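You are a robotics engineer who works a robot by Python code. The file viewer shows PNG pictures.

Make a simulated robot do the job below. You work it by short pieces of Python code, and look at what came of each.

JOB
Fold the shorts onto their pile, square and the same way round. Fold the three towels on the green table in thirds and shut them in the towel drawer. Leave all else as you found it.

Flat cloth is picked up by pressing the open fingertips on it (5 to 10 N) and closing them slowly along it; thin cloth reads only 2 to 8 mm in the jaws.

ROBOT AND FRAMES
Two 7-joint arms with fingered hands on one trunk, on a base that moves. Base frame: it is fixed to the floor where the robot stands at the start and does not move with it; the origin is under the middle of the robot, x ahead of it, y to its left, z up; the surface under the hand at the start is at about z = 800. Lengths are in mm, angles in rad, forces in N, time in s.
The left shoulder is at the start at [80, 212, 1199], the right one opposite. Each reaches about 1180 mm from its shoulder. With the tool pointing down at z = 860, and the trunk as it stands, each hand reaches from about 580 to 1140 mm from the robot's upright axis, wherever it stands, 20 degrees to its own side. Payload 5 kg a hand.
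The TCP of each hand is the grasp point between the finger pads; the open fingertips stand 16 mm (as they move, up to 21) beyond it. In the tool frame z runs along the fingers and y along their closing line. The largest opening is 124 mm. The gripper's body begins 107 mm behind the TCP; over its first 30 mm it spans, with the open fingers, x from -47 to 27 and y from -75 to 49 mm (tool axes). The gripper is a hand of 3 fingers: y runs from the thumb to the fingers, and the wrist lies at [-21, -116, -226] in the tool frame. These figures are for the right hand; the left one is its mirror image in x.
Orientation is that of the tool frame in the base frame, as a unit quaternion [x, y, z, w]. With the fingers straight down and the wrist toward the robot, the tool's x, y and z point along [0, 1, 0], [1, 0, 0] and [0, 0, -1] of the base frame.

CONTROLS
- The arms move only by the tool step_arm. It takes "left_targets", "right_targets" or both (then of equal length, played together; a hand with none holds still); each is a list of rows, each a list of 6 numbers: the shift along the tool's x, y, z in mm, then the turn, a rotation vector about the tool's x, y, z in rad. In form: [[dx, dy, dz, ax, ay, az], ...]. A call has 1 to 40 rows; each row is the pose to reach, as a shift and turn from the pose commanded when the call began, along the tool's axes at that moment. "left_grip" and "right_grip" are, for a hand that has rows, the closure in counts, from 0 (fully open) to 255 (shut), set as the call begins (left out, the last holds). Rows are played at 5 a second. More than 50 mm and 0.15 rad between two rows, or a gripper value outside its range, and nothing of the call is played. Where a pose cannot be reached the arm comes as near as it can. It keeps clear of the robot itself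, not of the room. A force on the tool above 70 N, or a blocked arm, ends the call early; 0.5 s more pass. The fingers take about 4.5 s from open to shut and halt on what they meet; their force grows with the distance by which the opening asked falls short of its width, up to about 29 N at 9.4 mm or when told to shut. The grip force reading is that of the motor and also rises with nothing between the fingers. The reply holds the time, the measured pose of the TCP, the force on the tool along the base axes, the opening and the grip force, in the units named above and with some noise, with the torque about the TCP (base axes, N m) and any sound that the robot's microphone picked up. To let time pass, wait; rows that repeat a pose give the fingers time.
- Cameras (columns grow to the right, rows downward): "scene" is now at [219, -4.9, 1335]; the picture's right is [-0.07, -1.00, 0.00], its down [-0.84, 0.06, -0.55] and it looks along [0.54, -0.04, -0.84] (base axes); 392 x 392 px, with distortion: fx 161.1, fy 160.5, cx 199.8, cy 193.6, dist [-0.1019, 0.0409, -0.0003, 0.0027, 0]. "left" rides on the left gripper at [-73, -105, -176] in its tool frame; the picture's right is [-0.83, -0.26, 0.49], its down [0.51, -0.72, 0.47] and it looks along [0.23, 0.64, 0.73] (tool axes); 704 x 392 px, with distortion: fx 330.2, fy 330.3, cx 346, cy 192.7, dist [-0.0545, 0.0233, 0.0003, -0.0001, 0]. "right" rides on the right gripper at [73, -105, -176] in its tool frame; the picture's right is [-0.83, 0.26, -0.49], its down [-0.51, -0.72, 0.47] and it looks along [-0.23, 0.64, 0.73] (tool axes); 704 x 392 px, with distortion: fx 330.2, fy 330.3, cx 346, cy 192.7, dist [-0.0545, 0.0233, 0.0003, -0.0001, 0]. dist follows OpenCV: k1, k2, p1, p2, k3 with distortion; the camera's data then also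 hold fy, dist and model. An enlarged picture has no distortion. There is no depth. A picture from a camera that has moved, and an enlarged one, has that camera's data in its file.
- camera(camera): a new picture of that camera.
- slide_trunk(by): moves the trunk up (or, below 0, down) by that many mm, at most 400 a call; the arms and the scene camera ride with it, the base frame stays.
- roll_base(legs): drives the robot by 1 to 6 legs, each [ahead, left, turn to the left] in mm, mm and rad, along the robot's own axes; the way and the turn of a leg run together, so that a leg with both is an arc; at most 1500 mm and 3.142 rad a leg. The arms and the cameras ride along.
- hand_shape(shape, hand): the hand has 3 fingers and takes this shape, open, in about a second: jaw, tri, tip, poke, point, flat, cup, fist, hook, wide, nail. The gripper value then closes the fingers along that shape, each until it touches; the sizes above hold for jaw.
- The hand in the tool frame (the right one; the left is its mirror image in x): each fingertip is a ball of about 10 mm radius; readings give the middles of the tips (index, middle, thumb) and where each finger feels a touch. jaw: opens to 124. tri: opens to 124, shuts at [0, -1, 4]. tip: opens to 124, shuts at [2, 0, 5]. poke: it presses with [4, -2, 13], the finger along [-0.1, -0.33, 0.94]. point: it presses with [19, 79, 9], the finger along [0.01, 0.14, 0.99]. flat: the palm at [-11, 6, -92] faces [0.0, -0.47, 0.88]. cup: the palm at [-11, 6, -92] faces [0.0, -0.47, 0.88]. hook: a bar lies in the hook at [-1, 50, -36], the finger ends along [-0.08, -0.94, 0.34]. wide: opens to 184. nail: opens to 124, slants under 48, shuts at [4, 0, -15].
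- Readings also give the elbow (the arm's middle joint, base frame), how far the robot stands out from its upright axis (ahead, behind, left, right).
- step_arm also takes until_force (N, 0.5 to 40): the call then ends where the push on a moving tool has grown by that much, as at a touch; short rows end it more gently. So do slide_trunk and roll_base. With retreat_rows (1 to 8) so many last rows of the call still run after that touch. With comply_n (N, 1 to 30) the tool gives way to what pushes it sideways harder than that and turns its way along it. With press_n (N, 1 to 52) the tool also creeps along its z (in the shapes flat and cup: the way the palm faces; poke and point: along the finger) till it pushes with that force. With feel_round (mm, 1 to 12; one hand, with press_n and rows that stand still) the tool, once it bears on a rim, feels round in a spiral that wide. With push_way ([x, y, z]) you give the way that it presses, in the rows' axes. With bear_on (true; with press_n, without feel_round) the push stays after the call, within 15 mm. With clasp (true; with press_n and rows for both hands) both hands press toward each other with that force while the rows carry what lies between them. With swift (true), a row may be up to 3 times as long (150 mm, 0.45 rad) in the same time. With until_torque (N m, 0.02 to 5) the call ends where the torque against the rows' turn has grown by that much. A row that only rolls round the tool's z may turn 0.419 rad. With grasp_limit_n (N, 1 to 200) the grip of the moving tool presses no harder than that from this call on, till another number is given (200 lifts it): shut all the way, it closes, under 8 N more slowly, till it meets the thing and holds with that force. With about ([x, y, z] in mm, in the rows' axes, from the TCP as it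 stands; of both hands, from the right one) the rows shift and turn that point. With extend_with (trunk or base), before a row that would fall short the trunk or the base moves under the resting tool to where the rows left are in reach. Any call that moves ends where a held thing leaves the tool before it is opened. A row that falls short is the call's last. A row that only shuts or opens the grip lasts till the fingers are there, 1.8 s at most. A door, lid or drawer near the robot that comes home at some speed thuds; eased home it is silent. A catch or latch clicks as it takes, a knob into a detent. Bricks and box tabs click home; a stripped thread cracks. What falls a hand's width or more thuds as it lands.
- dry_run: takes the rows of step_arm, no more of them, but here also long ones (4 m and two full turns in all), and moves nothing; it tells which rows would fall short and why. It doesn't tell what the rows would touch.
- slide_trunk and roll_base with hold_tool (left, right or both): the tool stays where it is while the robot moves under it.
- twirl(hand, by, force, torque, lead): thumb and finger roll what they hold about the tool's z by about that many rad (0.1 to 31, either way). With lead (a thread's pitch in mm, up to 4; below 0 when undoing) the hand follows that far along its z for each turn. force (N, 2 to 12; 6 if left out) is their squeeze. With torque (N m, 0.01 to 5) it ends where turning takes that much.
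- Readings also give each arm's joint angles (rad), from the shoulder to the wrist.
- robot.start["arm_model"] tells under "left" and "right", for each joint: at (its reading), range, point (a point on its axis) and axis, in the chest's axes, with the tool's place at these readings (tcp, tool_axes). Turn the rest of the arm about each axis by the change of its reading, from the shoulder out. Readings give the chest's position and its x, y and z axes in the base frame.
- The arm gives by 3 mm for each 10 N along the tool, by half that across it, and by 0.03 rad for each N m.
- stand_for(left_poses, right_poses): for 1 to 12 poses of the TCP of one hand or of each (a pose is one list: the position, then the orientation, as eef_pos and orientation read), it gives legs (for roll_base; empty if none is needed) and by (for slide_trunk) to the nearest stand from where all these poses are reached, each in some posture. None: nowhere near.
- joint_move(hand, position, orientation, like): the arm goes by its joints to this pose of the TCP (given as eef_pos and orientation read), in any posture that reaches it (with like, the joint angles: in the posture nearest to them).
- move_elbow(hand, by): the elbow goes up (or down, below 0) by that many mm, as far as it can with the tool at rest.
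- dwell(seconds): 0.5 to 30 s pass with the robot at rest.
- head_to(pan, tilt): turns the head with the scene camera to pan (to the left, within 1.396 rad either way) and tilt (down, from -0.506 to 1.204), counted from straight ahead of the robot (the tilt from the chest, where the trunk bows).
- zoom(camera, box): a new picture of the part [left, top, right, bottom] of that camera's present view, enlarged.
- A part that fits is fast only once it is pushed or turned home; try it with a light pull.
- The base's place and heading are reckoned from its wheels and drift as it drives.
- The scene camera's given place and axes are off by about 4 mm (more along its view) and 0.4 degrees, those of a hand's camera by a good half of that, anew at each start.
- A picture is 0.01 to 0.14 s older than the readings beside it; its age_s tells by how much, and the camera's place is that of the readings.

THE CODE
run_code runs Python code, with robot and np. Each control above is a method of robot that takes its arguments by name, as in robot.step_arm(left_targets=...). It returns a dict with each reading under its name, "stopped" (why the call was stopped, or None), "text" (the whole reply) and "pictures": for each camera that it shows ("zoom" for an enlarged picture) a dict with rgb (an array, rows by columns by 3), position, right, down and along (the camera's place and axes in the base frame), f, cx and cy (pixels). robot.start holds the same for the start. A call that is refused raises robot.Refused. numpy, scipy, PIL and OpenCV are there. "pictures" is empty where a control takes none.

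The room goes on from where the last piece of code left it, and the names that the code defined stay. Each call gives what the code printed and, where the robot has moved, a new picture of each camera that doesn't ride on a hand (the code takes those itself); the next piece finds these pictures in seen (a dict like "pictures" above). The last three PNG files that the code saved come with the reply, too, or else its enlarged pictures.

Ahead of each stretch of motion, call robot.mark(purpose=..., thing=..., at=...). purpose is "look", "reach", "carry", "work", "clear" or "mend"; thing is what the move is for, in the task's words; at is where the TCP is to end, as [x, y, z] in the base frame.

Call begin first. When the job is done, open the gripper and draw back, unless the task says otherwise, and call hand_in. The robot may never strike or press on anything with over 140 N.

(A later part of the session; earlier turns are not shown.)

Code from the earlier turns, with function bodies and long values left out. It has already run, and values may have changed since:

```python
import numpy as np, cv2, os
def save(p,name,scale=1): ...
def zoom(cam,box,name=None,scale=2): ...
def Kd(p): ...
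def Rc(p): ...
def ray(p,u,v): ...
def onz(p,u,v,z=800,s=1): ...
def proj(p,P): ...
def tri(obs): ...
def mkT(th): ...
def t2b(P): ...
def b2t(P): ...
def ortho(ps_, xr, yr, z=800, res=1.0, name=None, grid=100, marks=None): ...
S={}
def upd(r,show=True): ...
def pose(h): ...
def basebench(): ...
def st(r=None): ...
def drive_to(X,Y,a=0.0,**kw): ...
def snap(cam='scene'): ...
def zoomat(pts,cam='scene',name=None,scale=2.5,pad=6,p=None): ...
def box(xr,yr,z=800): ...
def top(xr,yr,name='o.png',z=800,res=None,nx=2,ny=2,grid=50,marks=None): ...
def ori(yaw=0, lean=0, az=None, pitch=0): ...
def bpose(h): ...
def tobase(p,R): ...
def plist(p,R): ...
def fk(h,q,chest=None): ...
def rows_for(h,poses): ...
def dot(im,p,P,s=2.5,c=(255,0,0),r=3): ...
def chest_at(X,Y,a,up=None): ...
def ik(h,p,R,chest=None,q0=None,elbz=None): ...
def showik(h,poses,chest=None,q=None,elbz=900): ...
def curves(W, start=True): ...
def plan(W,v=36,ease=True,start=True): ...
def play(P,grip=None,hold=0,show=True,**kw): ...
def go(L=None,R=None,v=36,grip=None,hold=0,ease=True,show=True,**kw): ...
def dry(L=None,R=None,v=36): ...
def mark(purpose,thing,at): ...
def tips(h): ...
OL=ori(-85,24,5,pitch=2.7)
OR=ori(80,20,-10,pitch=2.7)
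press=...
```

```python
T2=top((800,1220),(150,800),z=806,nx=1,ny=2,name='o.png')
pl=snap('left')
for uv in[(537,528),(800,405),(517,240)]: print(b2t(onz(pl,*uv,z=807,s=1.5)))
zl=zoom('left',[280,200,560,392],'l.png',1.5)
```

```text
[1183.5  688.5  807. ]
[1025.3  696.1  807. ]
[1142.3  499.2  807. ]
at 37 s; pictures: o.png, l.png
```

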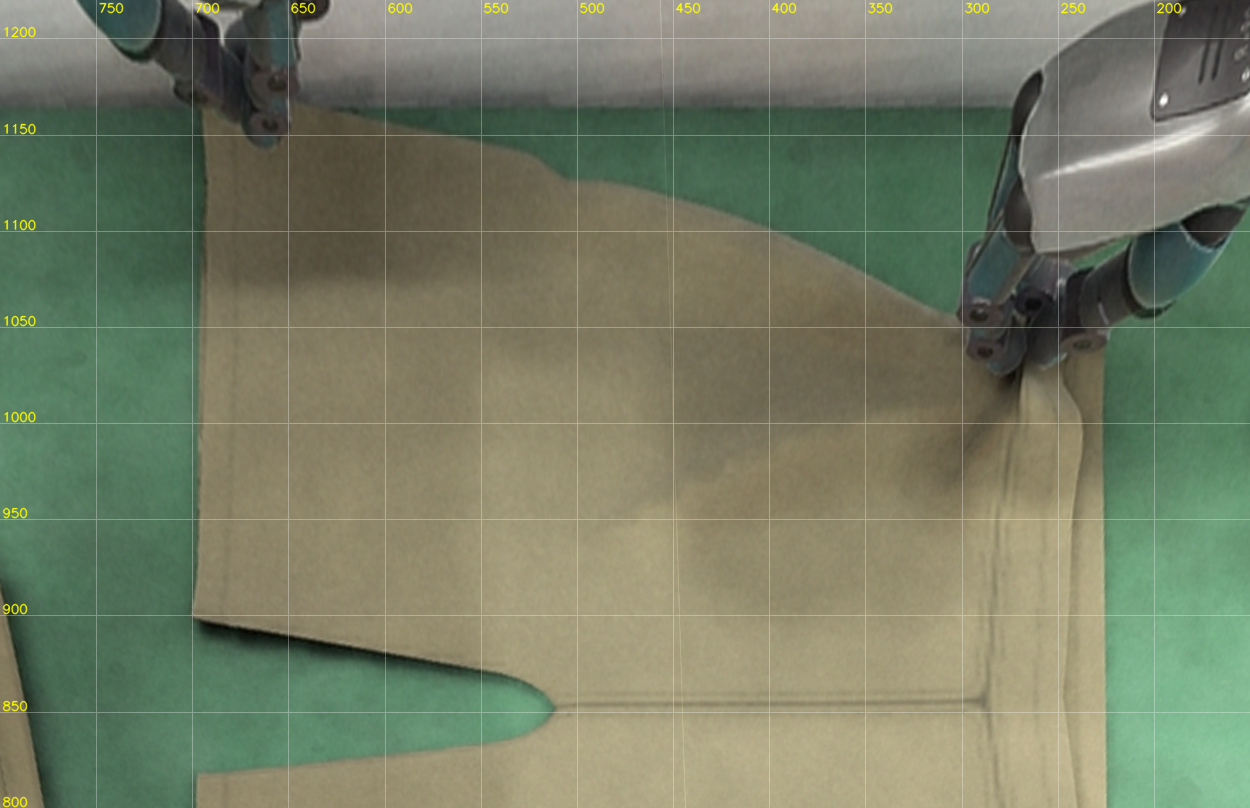

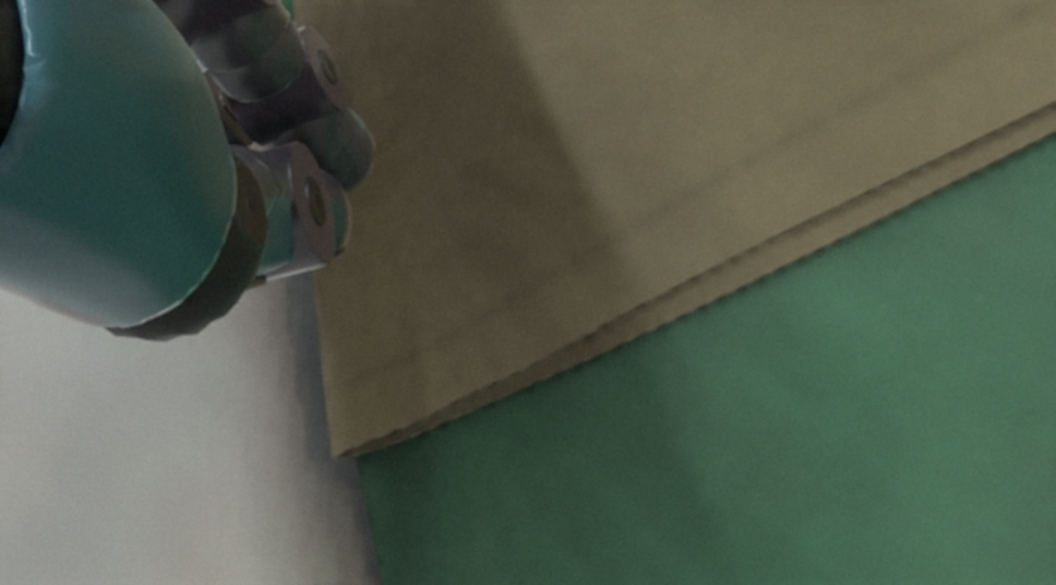

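```python
OL=ori(-85,14,5,pitch=3.5)
L=[([1122,657,850],OL),([1128,657,832],OL)]
if dry(L):
    mark('mend','shorts',[1128,657,822])
    go(L,None,v=7,grip=135,hold=5)
    print(S['left_fingertips'],tips('left'))
    save(snap('left'),'l.png',1.5)
```

```text
dry 3 rows: every row is in reach
  > left joints allow a turn about the tool's z of: [0.175, -3.491]
L [1128.3  656.8  831.7] z [0.25, -0.04, -0.97] y [0.07, -1.0, 0.06] F [-0.5  0.2  0.4] w 56.7 gf 0.0 elb [ 644.4  778.8 1094.8]
R [1009.1  263.2  852.2] z [0.34, -0.02, -0.94] y [0.16, 0.99, 0.04] F [ 0.5  0.9 -0.4] w 0.0 gf 29.3 elb [ 518.2    3.3 1022. ]
t 43.1 base [174.558, 469.609, -0.004] trunk [-494.0, 69.0]
[[-9.6, 37.6, 4.2], [15.5, 38.0, 4.8], [-0.1, -40.1, 3.9]] [[1122.8  618.3  827.6]
 [1147.2  620.1  833.2]
 [1126.2  696.5  825.4]]
at 43 s; pictures: scene, l.png
```

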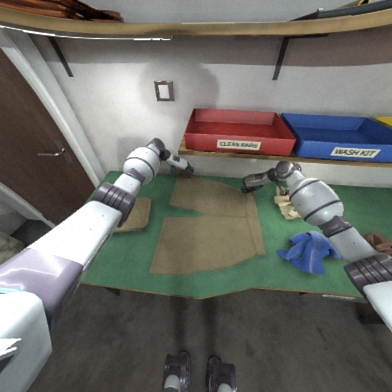

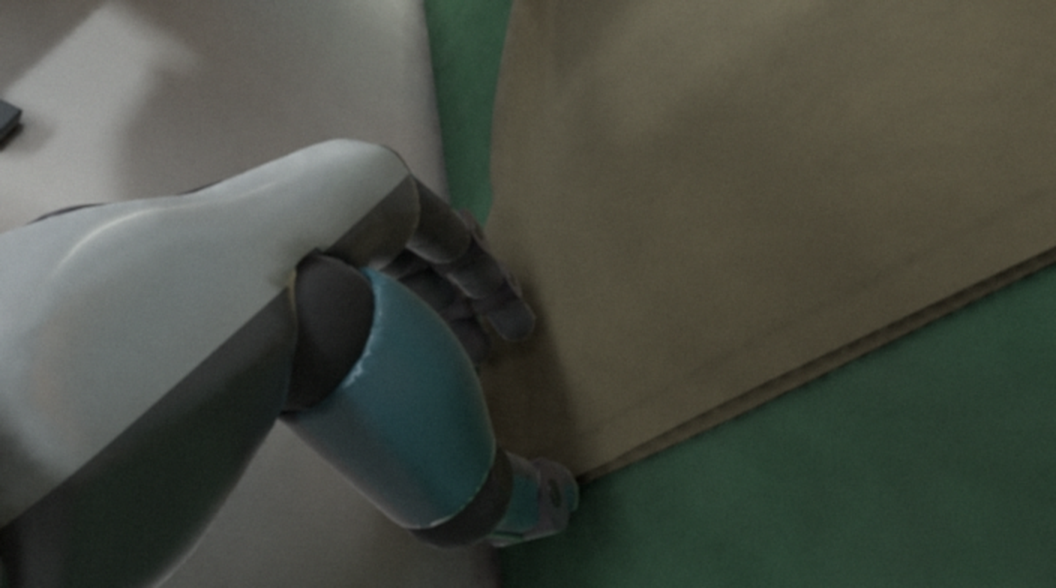

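```python
r=press(['left'],8,7)
print(S['left_fingertips'],tips('left'))
r=press(['left'],8,7,grip=195,shift=dict(left=[0,-6,0]))
print(S['left_fingertips'],tips('left'))
save(snap('left'),'l.png',1.5)
zoomat(box((1080,1170),(600,720)),name='z2.png');
```

```text
> left joints allow a turn about the tool's z of: [0.0, -3.491]
L [1130.5  656.7  824.9] z [0.25, -0.03, -0.97] y [0.07, -1.0, 0.05] F [-2.1  0.7  8.2] w 57.0 gf 0.1 elb [ 649.1  772.3 1101. ]
R [1008.   263.2  852.2] z [0.34, -0.02, -0.94] y [0.16, 0.99, 0.04] F [ 0.7  0.7 -0.1] w 0.0 gf 29.1 elb [ 517.2    3.8 1021. ]
t 44.7 base [174.558, 469.609, -0.004] trunk [-494.0, 69.0]
[[-9.6, 37.6, 4.2], [15.5, 38.0, 4.8], [-0.1, -40.1, 3.9]] [[1125.   618.3  820.5]
 [1149.5  620.1  826. ]
 [1128.3  696.5  819. ]]
  > left joints allow a turn about the tool's z of: [0.0, -3.491]
L [1130.6  649.9  822.7] z [0.25, -0.04, -0.97] y [0.07, -1.0, 0.06] F [-1.3 -0.7  5.9] w 20.5 gf 2.0 elb [ 649.2  767.8 1099.9]
R [1008.4  263.2  852.3] z [0.34, -0.02, -0.94] y [0.16, 0.99, 0.04] F [ 0.9  1.1 -0.2] w 0.0 gf 28.7 elb [ 517.2    3.5 1022.1]
t 46.6 base [174.467, 469.651, -0.002] trunk [-494.0, 69.0]
[[-8.4, 14.9, 2.3], [16.0, 18.0, 3.6], [-1.3, -14.5, 0.9]] [[1124.1  634.2  819.4]
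 [1148.2  633.1  824.3]
 [1128.5  664.1  820.6]]
at 47 s; pictures: scene, l.png, z2.png
```

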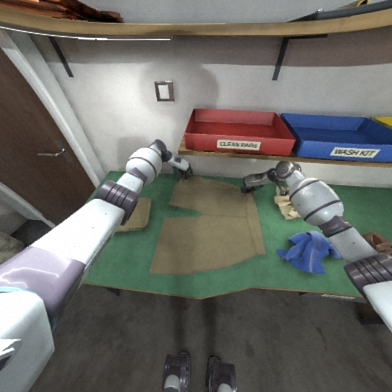

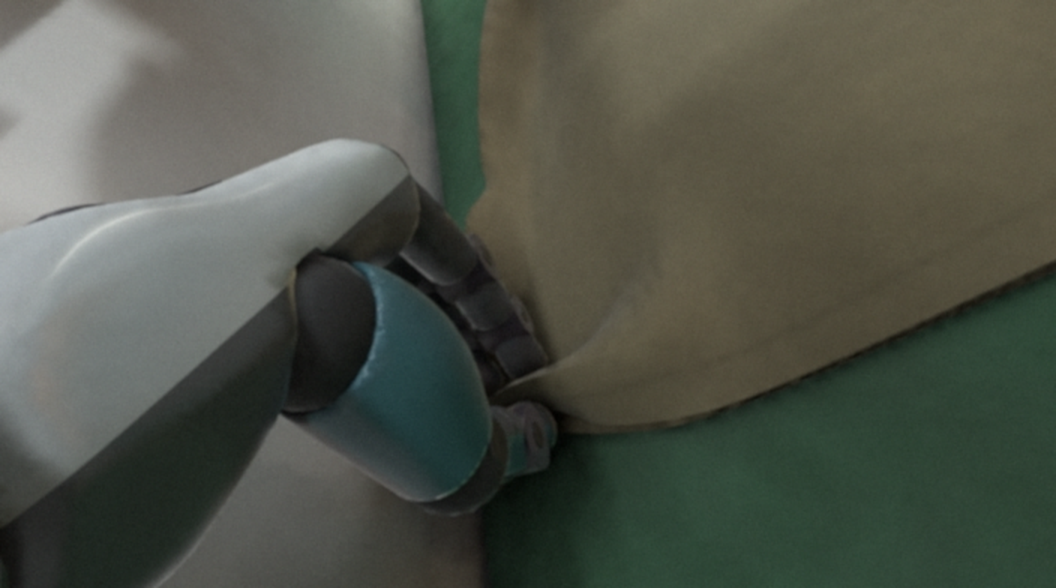

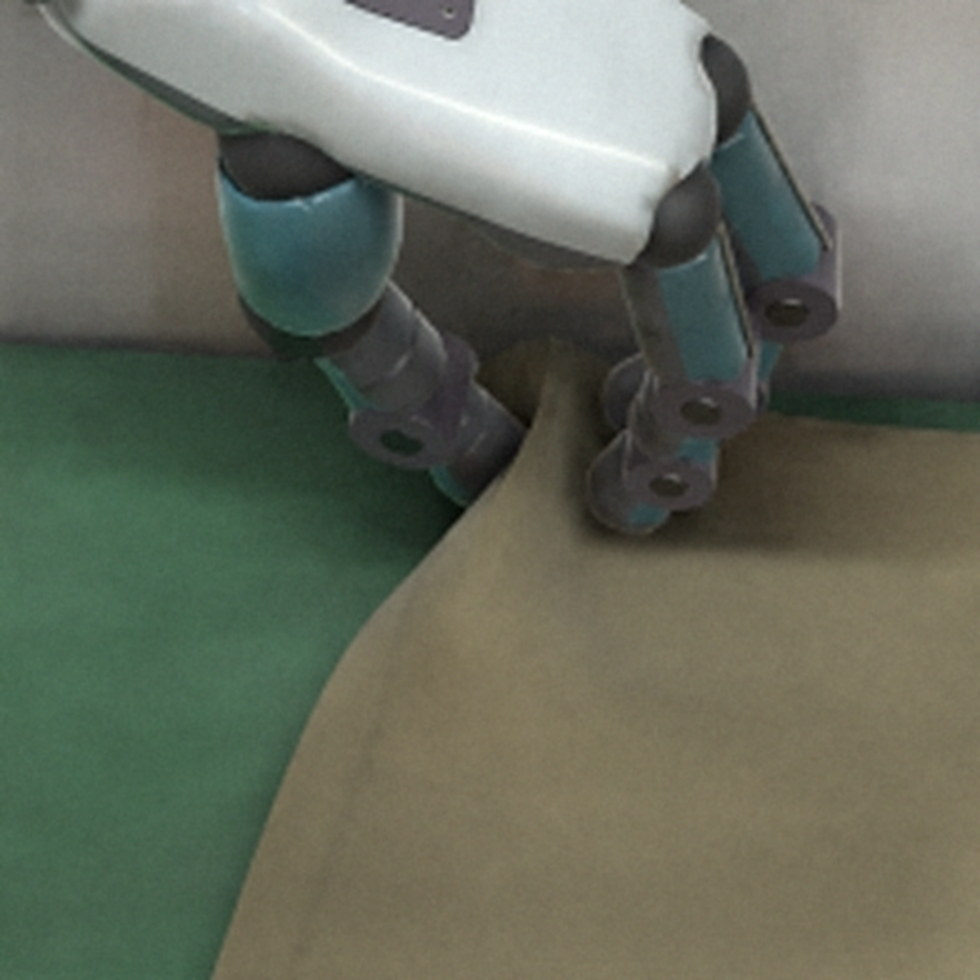

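```python
r=press(['left'],7,6,grip=255)
print(S['left_fingertips'])
HS=np.array([[0,0,4,11],[-16,10,5,11],[8,38,-25,14],[-17,40,-25,14],[8,42,-55,14],[-22,42,-55,14],[10,30,-85,22],[-20,30,-85,22],[-8,-5,-110,35],[-10,-40,-135,35],[-15,-75,-175,35],[0,-35,-20,14],[5,-50,-55,18],[5,-50,-85,22],[-21,-116,-226,56],[73,-105,-176,22],[40,-110,-190,20]],float)
def spheres(h,p,R,f=None):
    A=HS.copy()
    if h=='left': A[:,0]*=-1
    out=np.c_[np.array(p)+R.apply(A[:,:3]),A[:,3]]
    if f is not None:
        e,w=f['pts'][3],f['pts'][5]; u=(e-w)/np.linalg.norm(e-w)
        out=np.r_[out,[[*(w+u*70),50],[*(w+u*170),85],[*(w+u*290),55],[*e,70]]]
    return out
BOX=dict(shelf=([880,-700,1137],[1170,607,1225]),upshelf=([870,-760,1475],[1170,1210,1560]),wall=([1166,-2000,0],[1400,3000,3000]),rwall=([-2000,-1200,0],[1400,-730,3000]),
  table=([530,-730,740],[1170,1190,803]),table2=([475,400,740],[1170,1190,803]))
def dbox(Sp,b):
    lo,hi=map(np.array,b); d=np.maximum(np.maximum(lo-Sp[:,:3],Sp[:,:3]-hi),0); return np.linalg.norm(d,axis=1)-Sp[:,3]
def check(P,chest=None,step=2,q0=None):
    res={}; SP={}
    for h in P:
        q=None if q0 is None else q0[h]; mm=9; em=0; SP[h]=[]
        idx=list(range(0,len(P[h]),step))+[len(P[h])-1]
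        for i in idx:
            p,R=P[h][i]; q,f,e,m=ik(h,np.array(p),R,chest,q); mm=min(mm,m.min()); em=max(em,e)
            Sp=spheres(h,p,R,f); SP[h].append(Sp)
            for k,b in BOX.items():
                d=dbox(Sp,b)
                if k.startswith('table'): d[:2]=99
                j=d.argmin()
                if d[j]<res.get((h,k),(60,))[0]: res[(h,k)]=(round(float(d[j])),'row',i,'sph',int(j))
        print(h,'ik err %.1f margin %.2f'%(em,mm),'end elbow',f['pts'][3])
    for k,v in res.items(): print('  ',k,v)
    if len(P)==2:
        dd=[(np.linalg.norm(a[:,None,:3]-b[None,:,:3],axis=2)-a[:,None,3]-b[None,:,3]).min() for a,b in zip(SP['left'],SP['right'])]
        print('   arms apart',round(min(dd)))
CX=856
L=[];R=[]
for th,ll,lr in[(18,24,30),(35,34,42),(60,42,48),(90,48,52),(120,54,56),(150,58,58),(168,62,60)]:
    c,s_=np.cos(np.radians(th)),np.sin(np.radians(th))
    rl=272 if c>0 else 262; rr=160 if c>0 else 162
    L.append(([CX+rl*c,655,822+190*s_],ori(-85,ll,5,pitch=2)))
    R.append(([CX+rr*c*(0.96 if c>0 else 1),264,835+112*s_],ori(80,lr,-10,pitch=2)))
P=plan(dict(left=L,right=R),v=24); check(P); dry(L,R,24)
save(snap('left'),'l.png',1.5)
```

```text
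> left joints allow a turn about the tool's z of: [0.0, -3.316]
L [1129.7  650.   823.4] z [0.25, -0.05, -0.97] y [0.07, -1.0, 0.07] F [-3.5 -1.9  6. ] w 2.8 gf 29.4 elb [ 648.5  769.1 1100. ]
R [1007.6  263.4  852.6] z [0.34, -0.02, -0.94] y [0.16, 0.99, 0.04] F [ 0.7  1.3 -0.2] w 0.0 gf 28.9 elb [ 517.2    3.7 1021.1]
t 49.9 base [174.425, 469.56, -0.002] trunk [-494.0, 69.0]
[[-4.5, 12.4, 4.3], [16.1, 5.3, 2.9], [0.0, -6.5, 0.8]]
left ik err 9.2 margin 0.00 end elbow [  27.9  994.9 1003.4]
right ik err 0.0 margin 0.15 end elbow [146.6 -96.3 987.8]
   ('left', 'wall') (10, 'row', 0, 'sph', 1)
   ('left', 'table') (37, 'row', 0, 'sph', 11)
   ('left', 'table2') (37, 'row', 0, 'sph', 11)
   ('left', 'shelf') (39, 'row', 12, 'sph', 7)
   ('right', 'shelf') (9, 'row', 2, 'sph', 14)
   ('right', 'table') (48, 'row', 29, 'sph', 2)
   arms apart 275
dry 30 rows: left hand would fall short: row 24, 25, 26, 27 (row 24: joint 4 at its end (1 is at the shoulder); short by 14.0 mm and 0.0 rad; another posture of the arm reaches the last pose; with extend_with the robot looks for a place from which the rows are in reach)
at 50 s; pictures: scene, l.png
```

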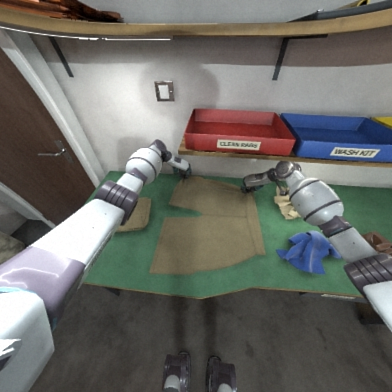

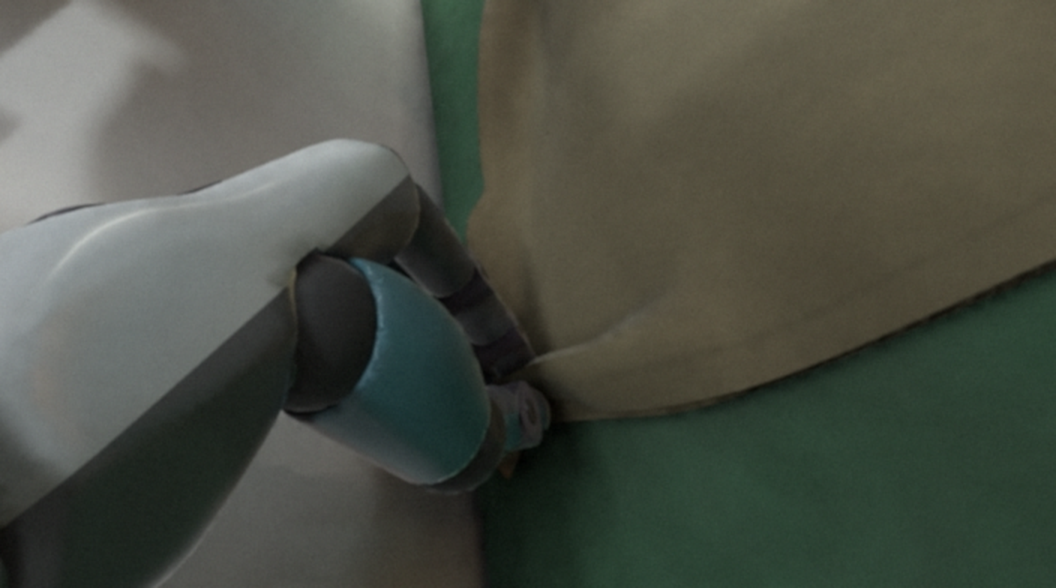

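```python
L=[([1118,652,872],ori(-85,22,5,pitch=2)),([1075,654,932],ori(-85,34,5,pitch=2)),([995,655,990],ori(-85,44,5,pitch=2)),([925,655,1015],ori(-85,50,5,pitch=2))]
R=[([1000,264,858],ori(80,30,-10,pitch=2)),([978,264,888],ori(80,42,-10,pitch=2)),([935,264,928],ori(80,48,-10,pitch=2)),([900,264,945],ori(80,52,-10,pitch=2))]
P=plan(dict(left=L,right=R),v=24); check(P,step=1)
if dry(L,R,24):
    mark('work','shorts',[595,655,840])
    play(P)
    zoomat(box((540,1100),(200,720))+[[900,650,1050]],name='z1.png');
    save(snap('left'),'l.png',1.5);save(snap('right'),'r.png',1.5)
```

```text
left ik err 0.0 margin 0.51 end elbow [417.1 949.8 961.2]
right ik err 0.0 margin 0.48 end elbow [ 370.6  -84.2 1000. ]
   ('left', 'wall') (9, 'row', 0, 'sph', 1)
   ('left', 'table') (35, 'row', 0, 'sph', 11)
   ('left', 'table2') (35, 'row', 0, 'sph', 11)
   ('left', 'shelf') (32, 'row', 13, 'sph', 7)
   ('right', 'shelf') (15, 'row', 0, 'sph', 14)
   ('right', 'table') (53, 'row', 0, 'sph', 11)
   arms apart 278
dry 14 rows: every row is in reach
  > left joints allow a turn about the tool's z of: [3.665, -4.189]
  > right joints allow a turn about the tool's z of: [1.745, -3.84]
L [ 925.6  654.6 1011.2] z [0.76, 0.04, -0.65] y [0.06, -1.0, 0.01] F [ 0.1 -0.2 -1. ] w 1.9 gf 28.9 elb [418.3 957.9 968. ]
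R [900.9 263.9 943.7] z [0.79, -0.11, -0.61] y [0.14, 0.99, 0.02] F [ 0.6 -0.1 -1.3] w 0.0 gf 28.6 elb [ 371.9  -88.2 1005.2]
t 53.3 base [174.516, 469.518, -0.004] trunk [-494.0, 69.0]
at 54 s; pictures: scene, z1.png, l.png, r.png
```

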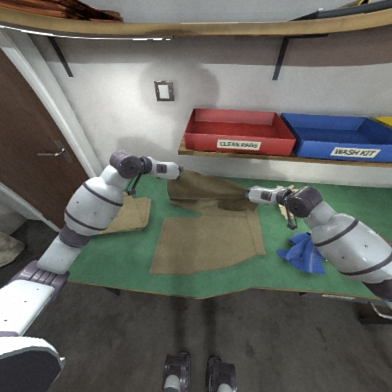

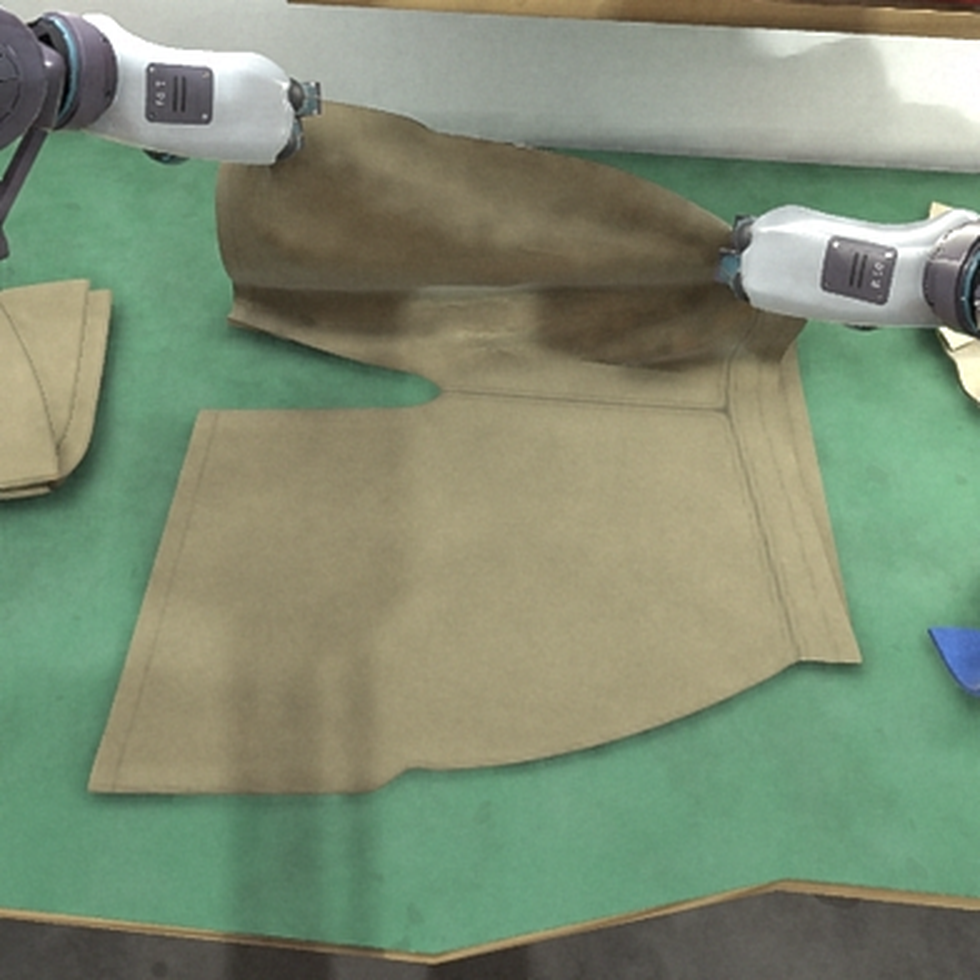

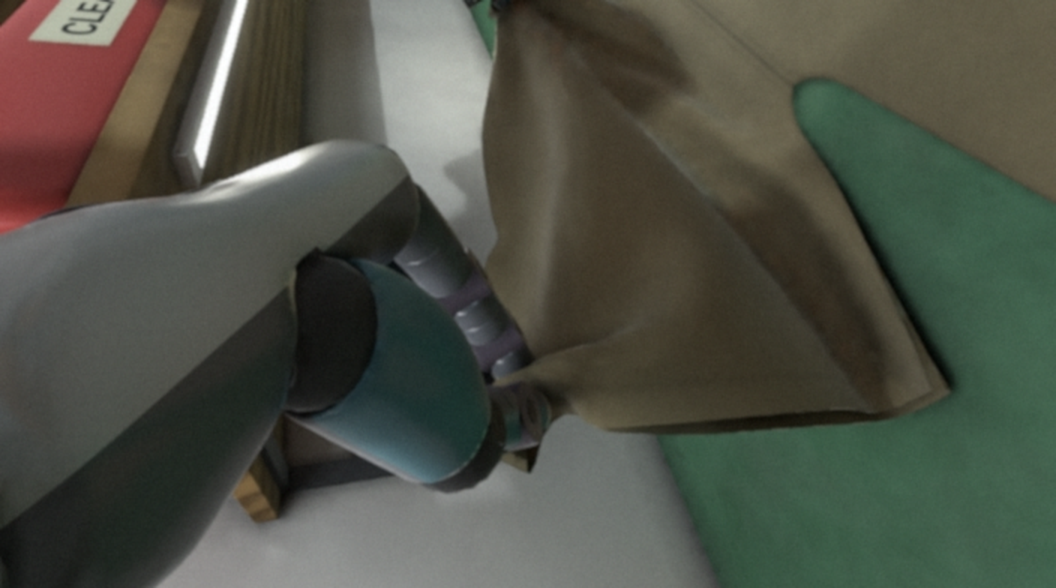

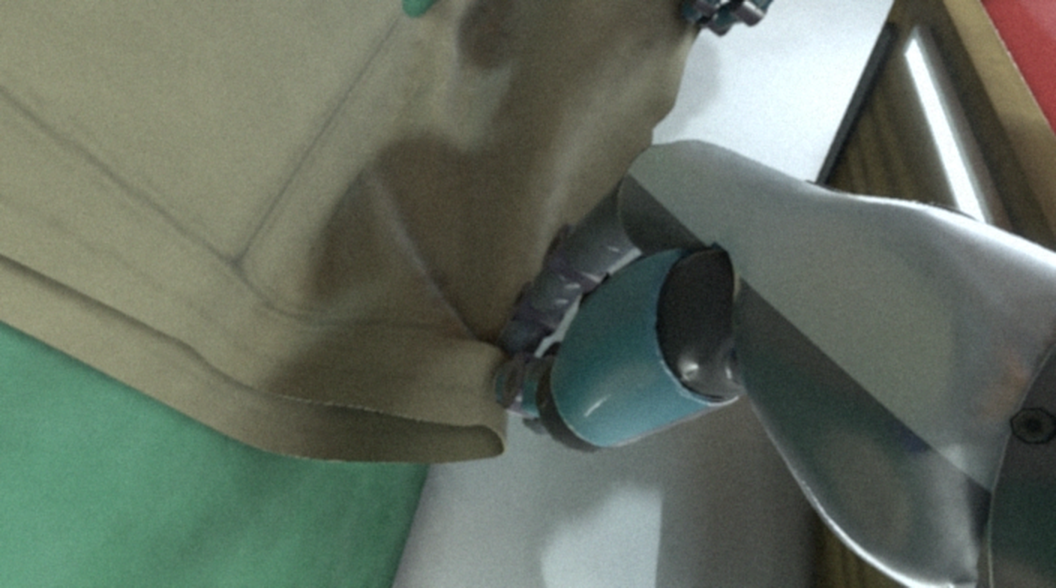

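```python
mark('work','shorts',[600,655,845])
drive_to(64,469.5,-0.004)
L=[([740,655,985],ori(-85,56,5,pitch=2)),([665,655,925],ori(-85,60,5,pitch=2)),([615,655,868],ori(-85,64,5,pitch=2))]
R=[([755,264,925],ori(80,56,-10,pitch=2)),([722,264,892],ori(80,60,-10,pitch=2)),([702,264,862],ori(80,62,-10,pitch=2))]
P=plan(dict(left=L,right=R),v=24); check(P)
if dry(L,R,24):
    play(P)
    T=top((470,950),(180,760),z=808,nx=1,ny=1,name='o.png')
    save(snap('left'),'l.png',1.5);save(snap('right'),'r.png',1.5)
```

```text
leg [-110.5   -0.5] 0.0
L [ 813.2  654.2 1010.4] z [0.77, 0.04, -0.64] y [0.06, -1.0, 0.01] F [-0.1 -0.6 -0.5] w 1.9 gf 28.9 elb [304.6 956.9 967. ]
R [788.2 264.3 943.8] z [0.79, -0.11, -0.61] y [0.14, 0.99, 0.02] F [ 0.5 -0.1 -0.9] w 0.0 gf 29.4 elb [ 258.7  -88.3 1005.1]
t 55.6 base [61.796, 463.127, 0.003] trunk [-494.0, 69.0]
left ik err 0.0 margin 0.22 end elbow [ 33.5 982.6 944.1]
right ik err 0.0 margin 0.37 end elbow [138.6 -83.9 967.3]
   ('left', 'table') (55, 'row', 11, 'sph', 2)
   ('left', 'table2') (55, 'row', 11, 'sph', 2)
   ('right', 'table') (50, 'row', 11, 'sph', 2)
   arms apart 272
dry 12 rows: every row is in reach
  > left joints allow a turn about the tool's z of: [2.443, -1.745]
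  > right joints allow a turn about the tool's z of: [1.222, -3.316]
L [614.3 655.3 868.2] z [0.9, 0.04, -0.44] y [0.06, -1.0, 0.02] F [ 0.4 -0.8 -0.3] w 1.9 gf 28.8 elb [ 34.1 985.9 946.9]
R [700.6 263.9 861.5] z [0.87, -0.12, -0.47] y [0.14, 0.99, 0.01] F [ 0.5 -0.2 -1. ] w 0.0 gf 28.9 elb [139.7 -86.6 971.1]
t 58.8 base [61.663, 463.077, 0.003] trunk [-494.0, 69.0]
at 59 s; pictures: scene, o.png, l.png, r.png
```

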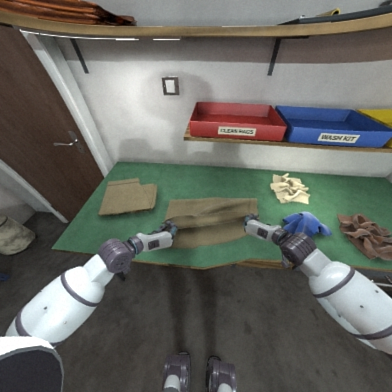

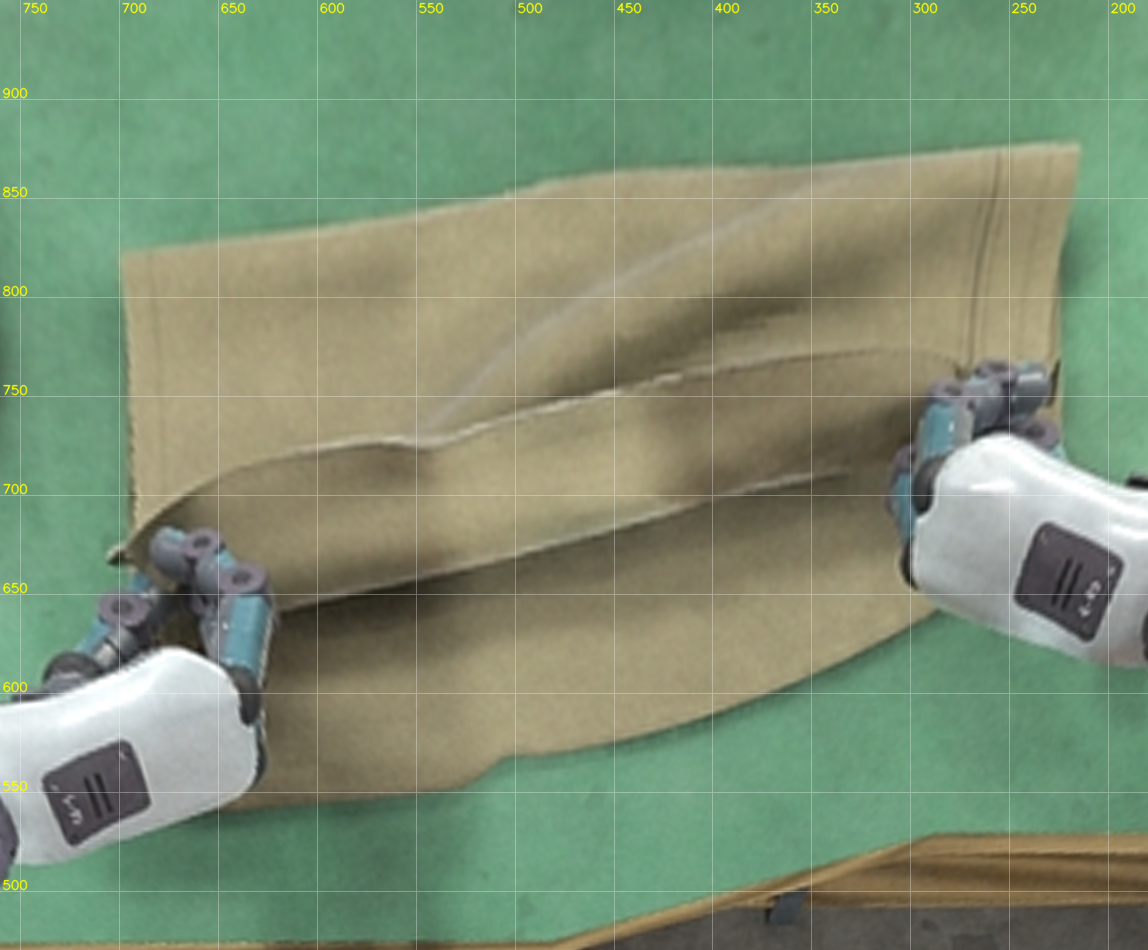

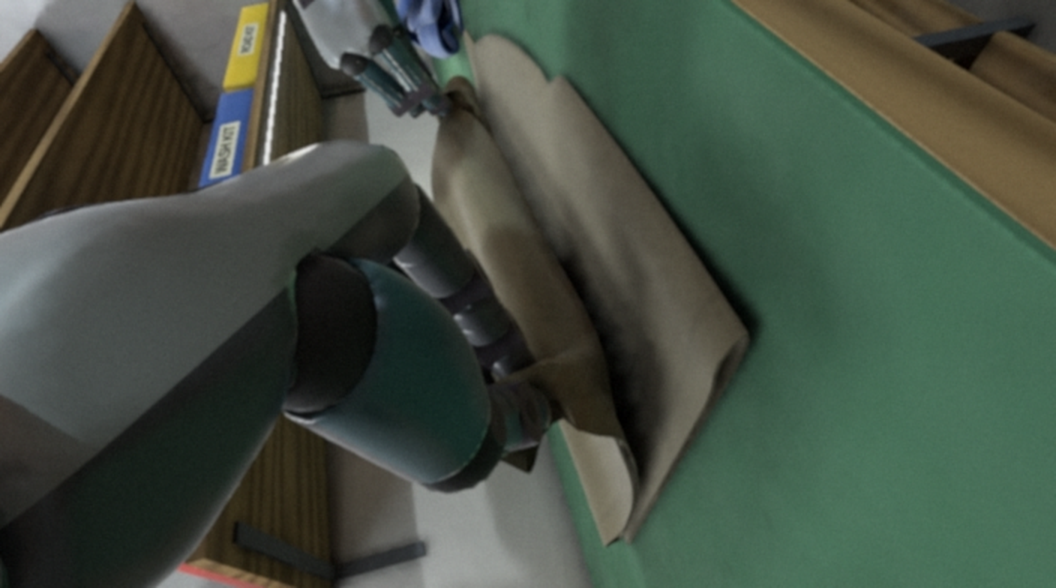

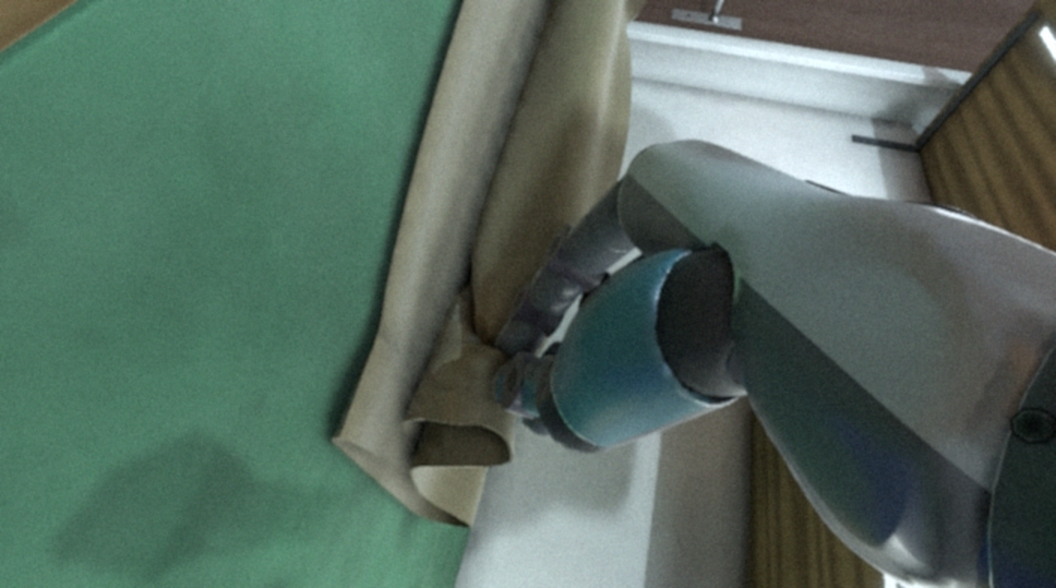

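```python
L=[([598,655,872],ori(-90,85,2)),([580,655,878],ori(-95,108,0))]
R=[([695,264,866],ori(95,76,-5)),([682,264,872],ori(112,96,0))]
P=plan(dict(left=L,right=R),v=30); check(P,step=1); dry(L,R,30)
```

```text
left ik err 0.0 margin 0.24 end elbow [   4.  1002.9  970.5]
right ik err 0.0 margin 0.38 end elbow [ 88.7 -83.9 967.6]
   ('left', 'table') (24, 'row', 9, 'sph', 6)
   ('left', 'table2') (14, 'row', 9, 'sph', 8)
   ('right', 'table') (8, 'row', 9, 'sph', 15)
   arms apart 276
dry 10 rows: every row is in reach
at 59 s; pictures: scene
```

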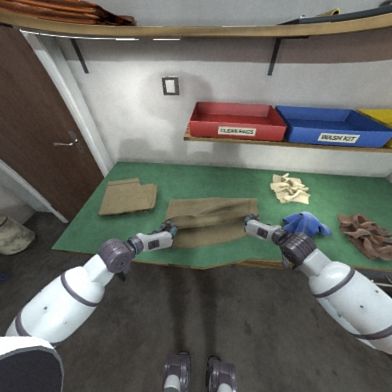

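```python
L=[([598,655,874],ori(-90,85,2)),([582,655,882],ori(-95,108,0))]
R=[([695,264,870],ori(95,76,-5)),([686,264,881],ori(112,96,0))]
mark('work','shorts',[582,655,882])
go(L,R,30)
T=top((470,950),(180,760),z=808,nx=1,ny=1,name='o.png')
save(snap('left'),'l.png',1.5);save(snap('right'),'r.png',1.5)
```

```text
> left joints allow a turn about the tool's z of: [1.745, -6.283]
  > right joints allow a turn about the tool's z of: [4.014, -2.967]
L [582.4 654.2 882.3] z [0.95, -0.0, 0.31] y [0.02, -1.0, -0.08] F [ 0.5 -1.3 -0.6] w 1.9 gf 29.2 elb [   7.1 1005.6  970.9]
R [686.4 264.3 881.9] z [0.99, -0.0, 0.11] y [0.04, 0.93, -0.37] F [ 0.2  0.7 -1.9] w 0.0 gf 29.1 elb [ 94.4 -87.  969. ]
t 61.3 base [61.705, 463.168, 0.003] trunk [-494.0, 69.0]
at 62 s; pictures: scene, o.png, l.png, r.png
```

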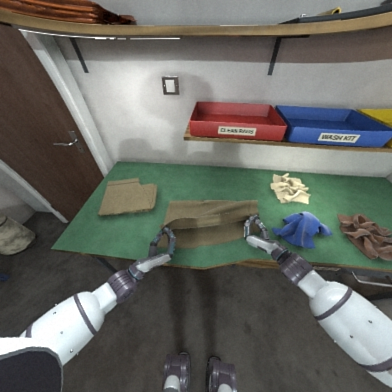

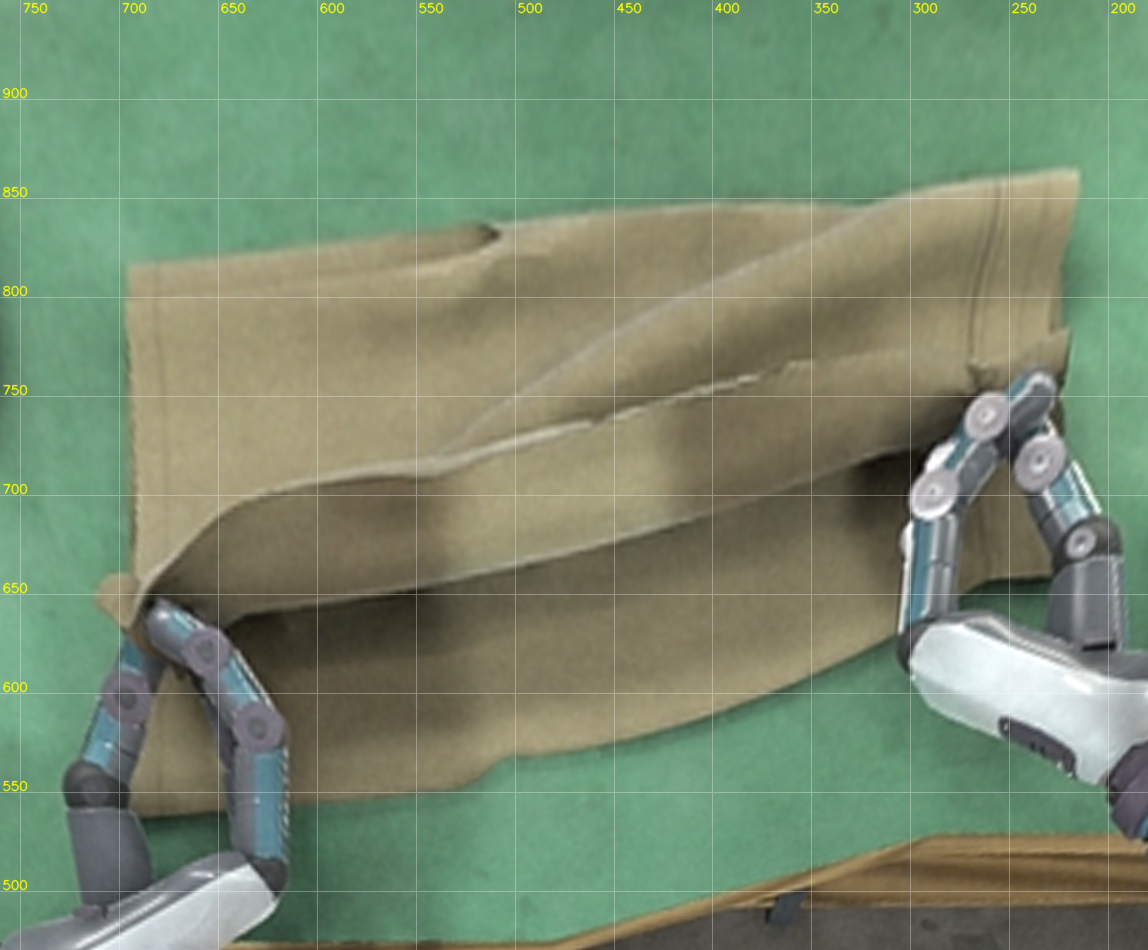

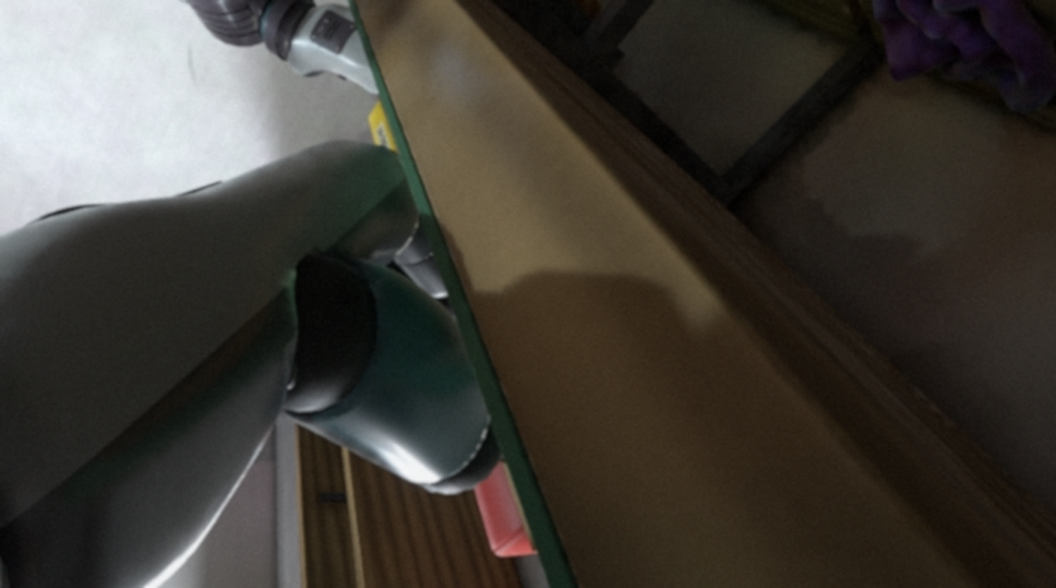

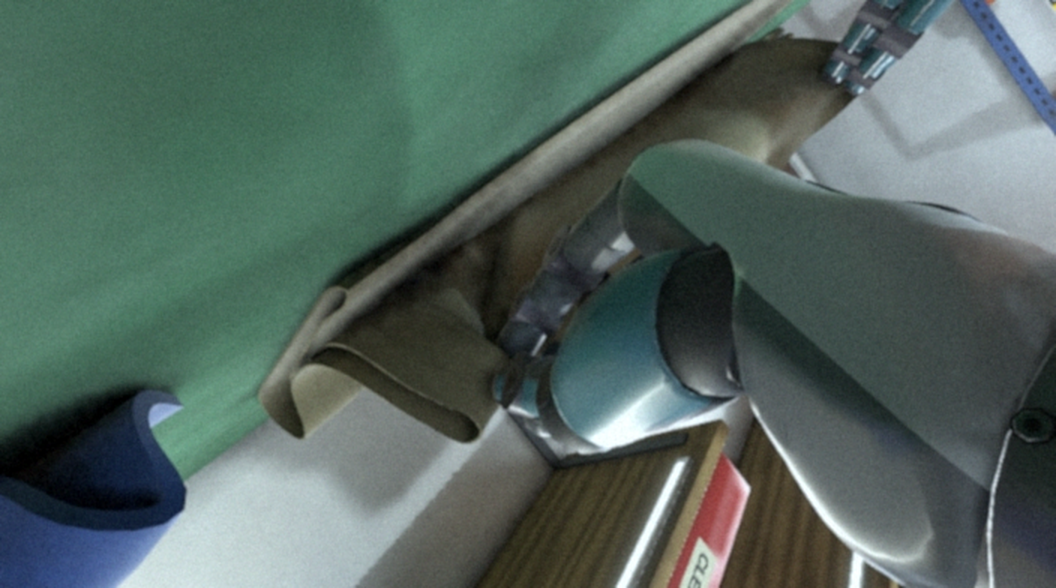

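```python
mark('clear','shorts',[505,660,900])
pL,RL=bpose('left'); pR,RR=bpose('right')
P=dict(left=[(pL+[min(i+1,4)*1.5,0,-min(i+1,4)*1.0],RL) for i in range(6)],right=[(pR+[min(i+1,4)*1.5,0,0],RR) for i in range(6)])
play(P,grip=150,show=False)
go([([545,657,885],ori(-95,100,0)),([500,662,900],ori(-92,85,0))],[([650,262,885],ori(110,90,0)),([600,255,905],ori(100,76,0))],v=22)
T=top((470,950),(180,760),z=810,nx=1,ny=1,name='o.png')
save(snap('left'),'l.png',1.5);save(snap('right'),'r.png',1.5)
```

```text
> left joints allow a turn about the tool's z of: [0.524, -4.189]
  > right joints allow a turn about the tool's z of: [2.269, -2.618]
L [499.9 661.6 899.2] z [1.0, 0.0, -0.08] y [-0.0, -1.0, -0.04] F [-0.   0.1  0.2] w 51.8 gf 0.1 elb [ -76.5 1027.5 1036. ]
R [600.  255.4 904.4] z [0.97, 0.0, -0.24] y [-0.05, 0.99, -0.16] F [ 0.3 -0.8 -0.9] w 50.5 gf 0.0 elb [  62.6 -147.4 1048.9]
t 65.3 base [61.663, 463.077, 0.003] trunk [-494.0, 69.0]
at 65 s; pictures: scene, o.png, l.png, r.png
```

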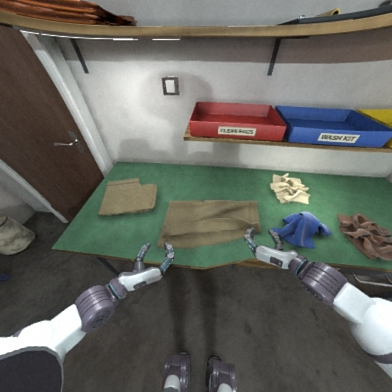

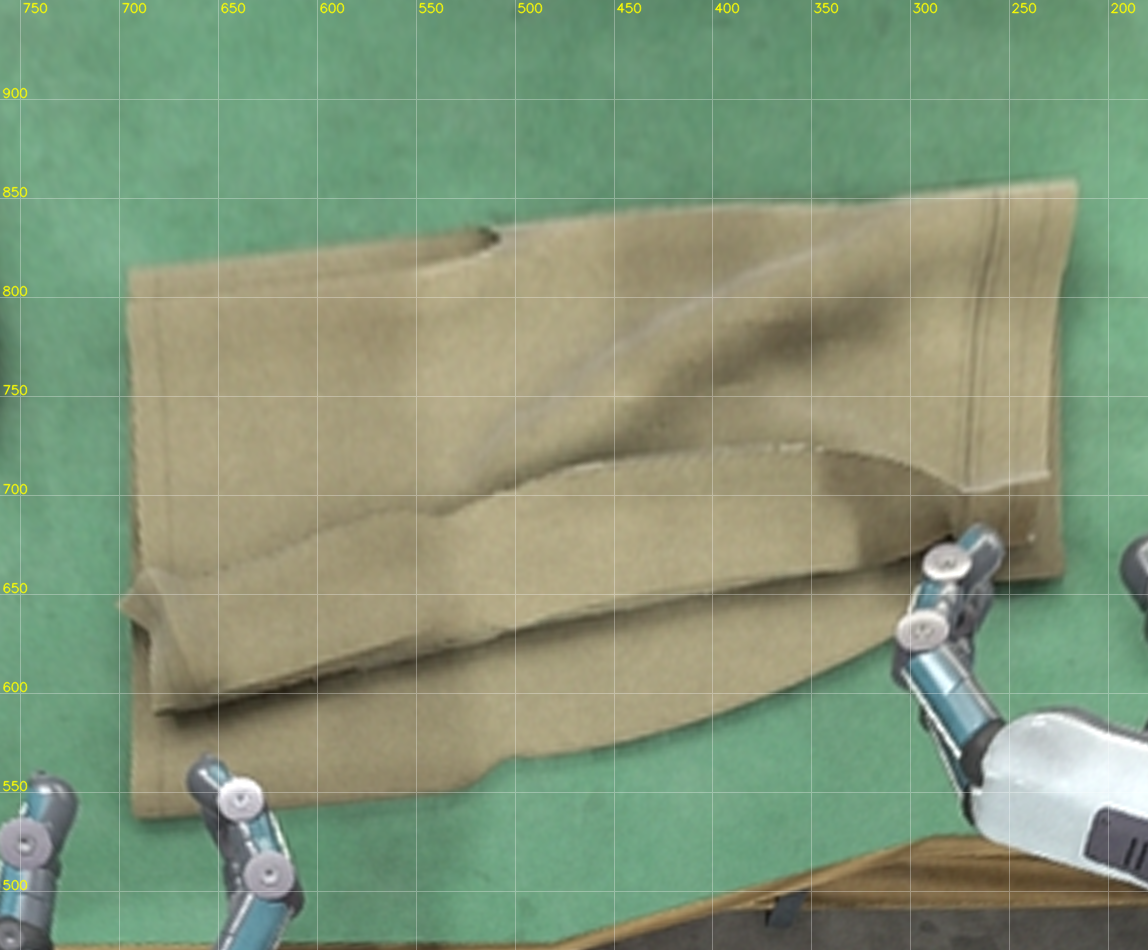

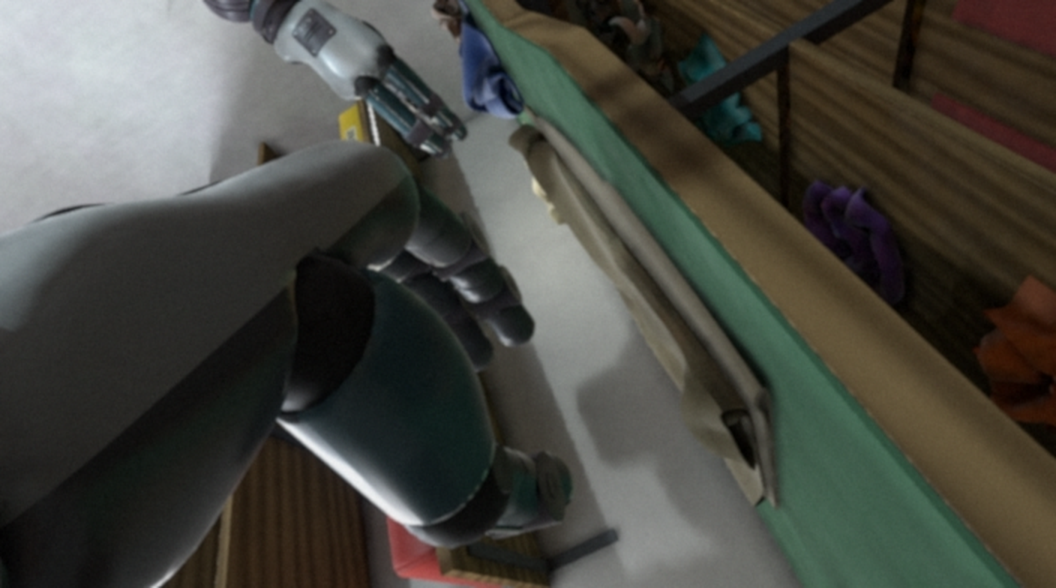

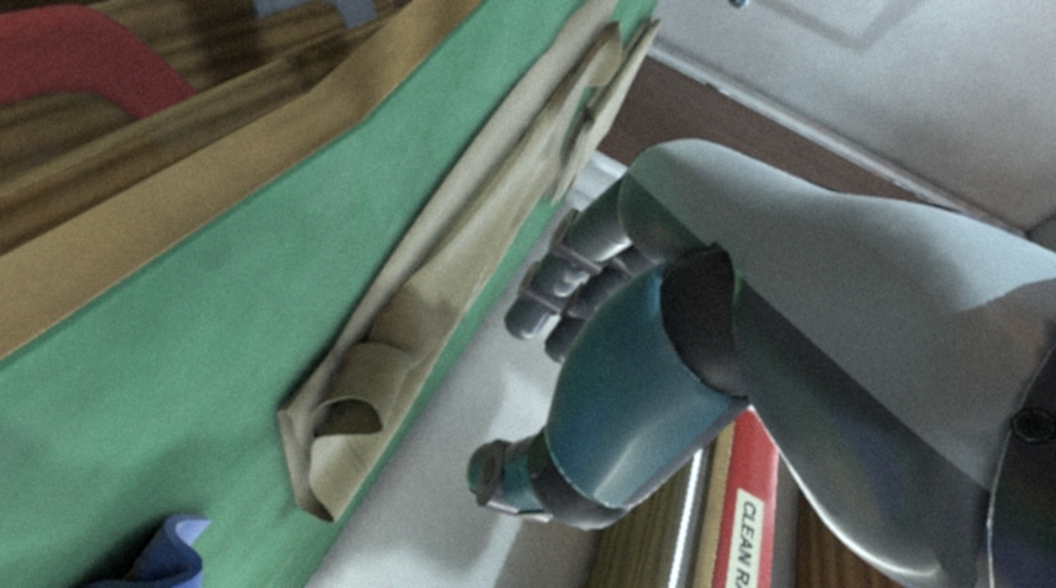

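```python
za=zoomat(box((600,780),(210,460),820),name='z1.png')
zb=zoomat(box((540,760),(460,720),820),name='z2.png')
pr=snap('right'); zr=zoom('right',[130,150,410,392],'r.png',1.5)
```

```text
at 65 s; pictures: z1.png, z2.png, r.png
```

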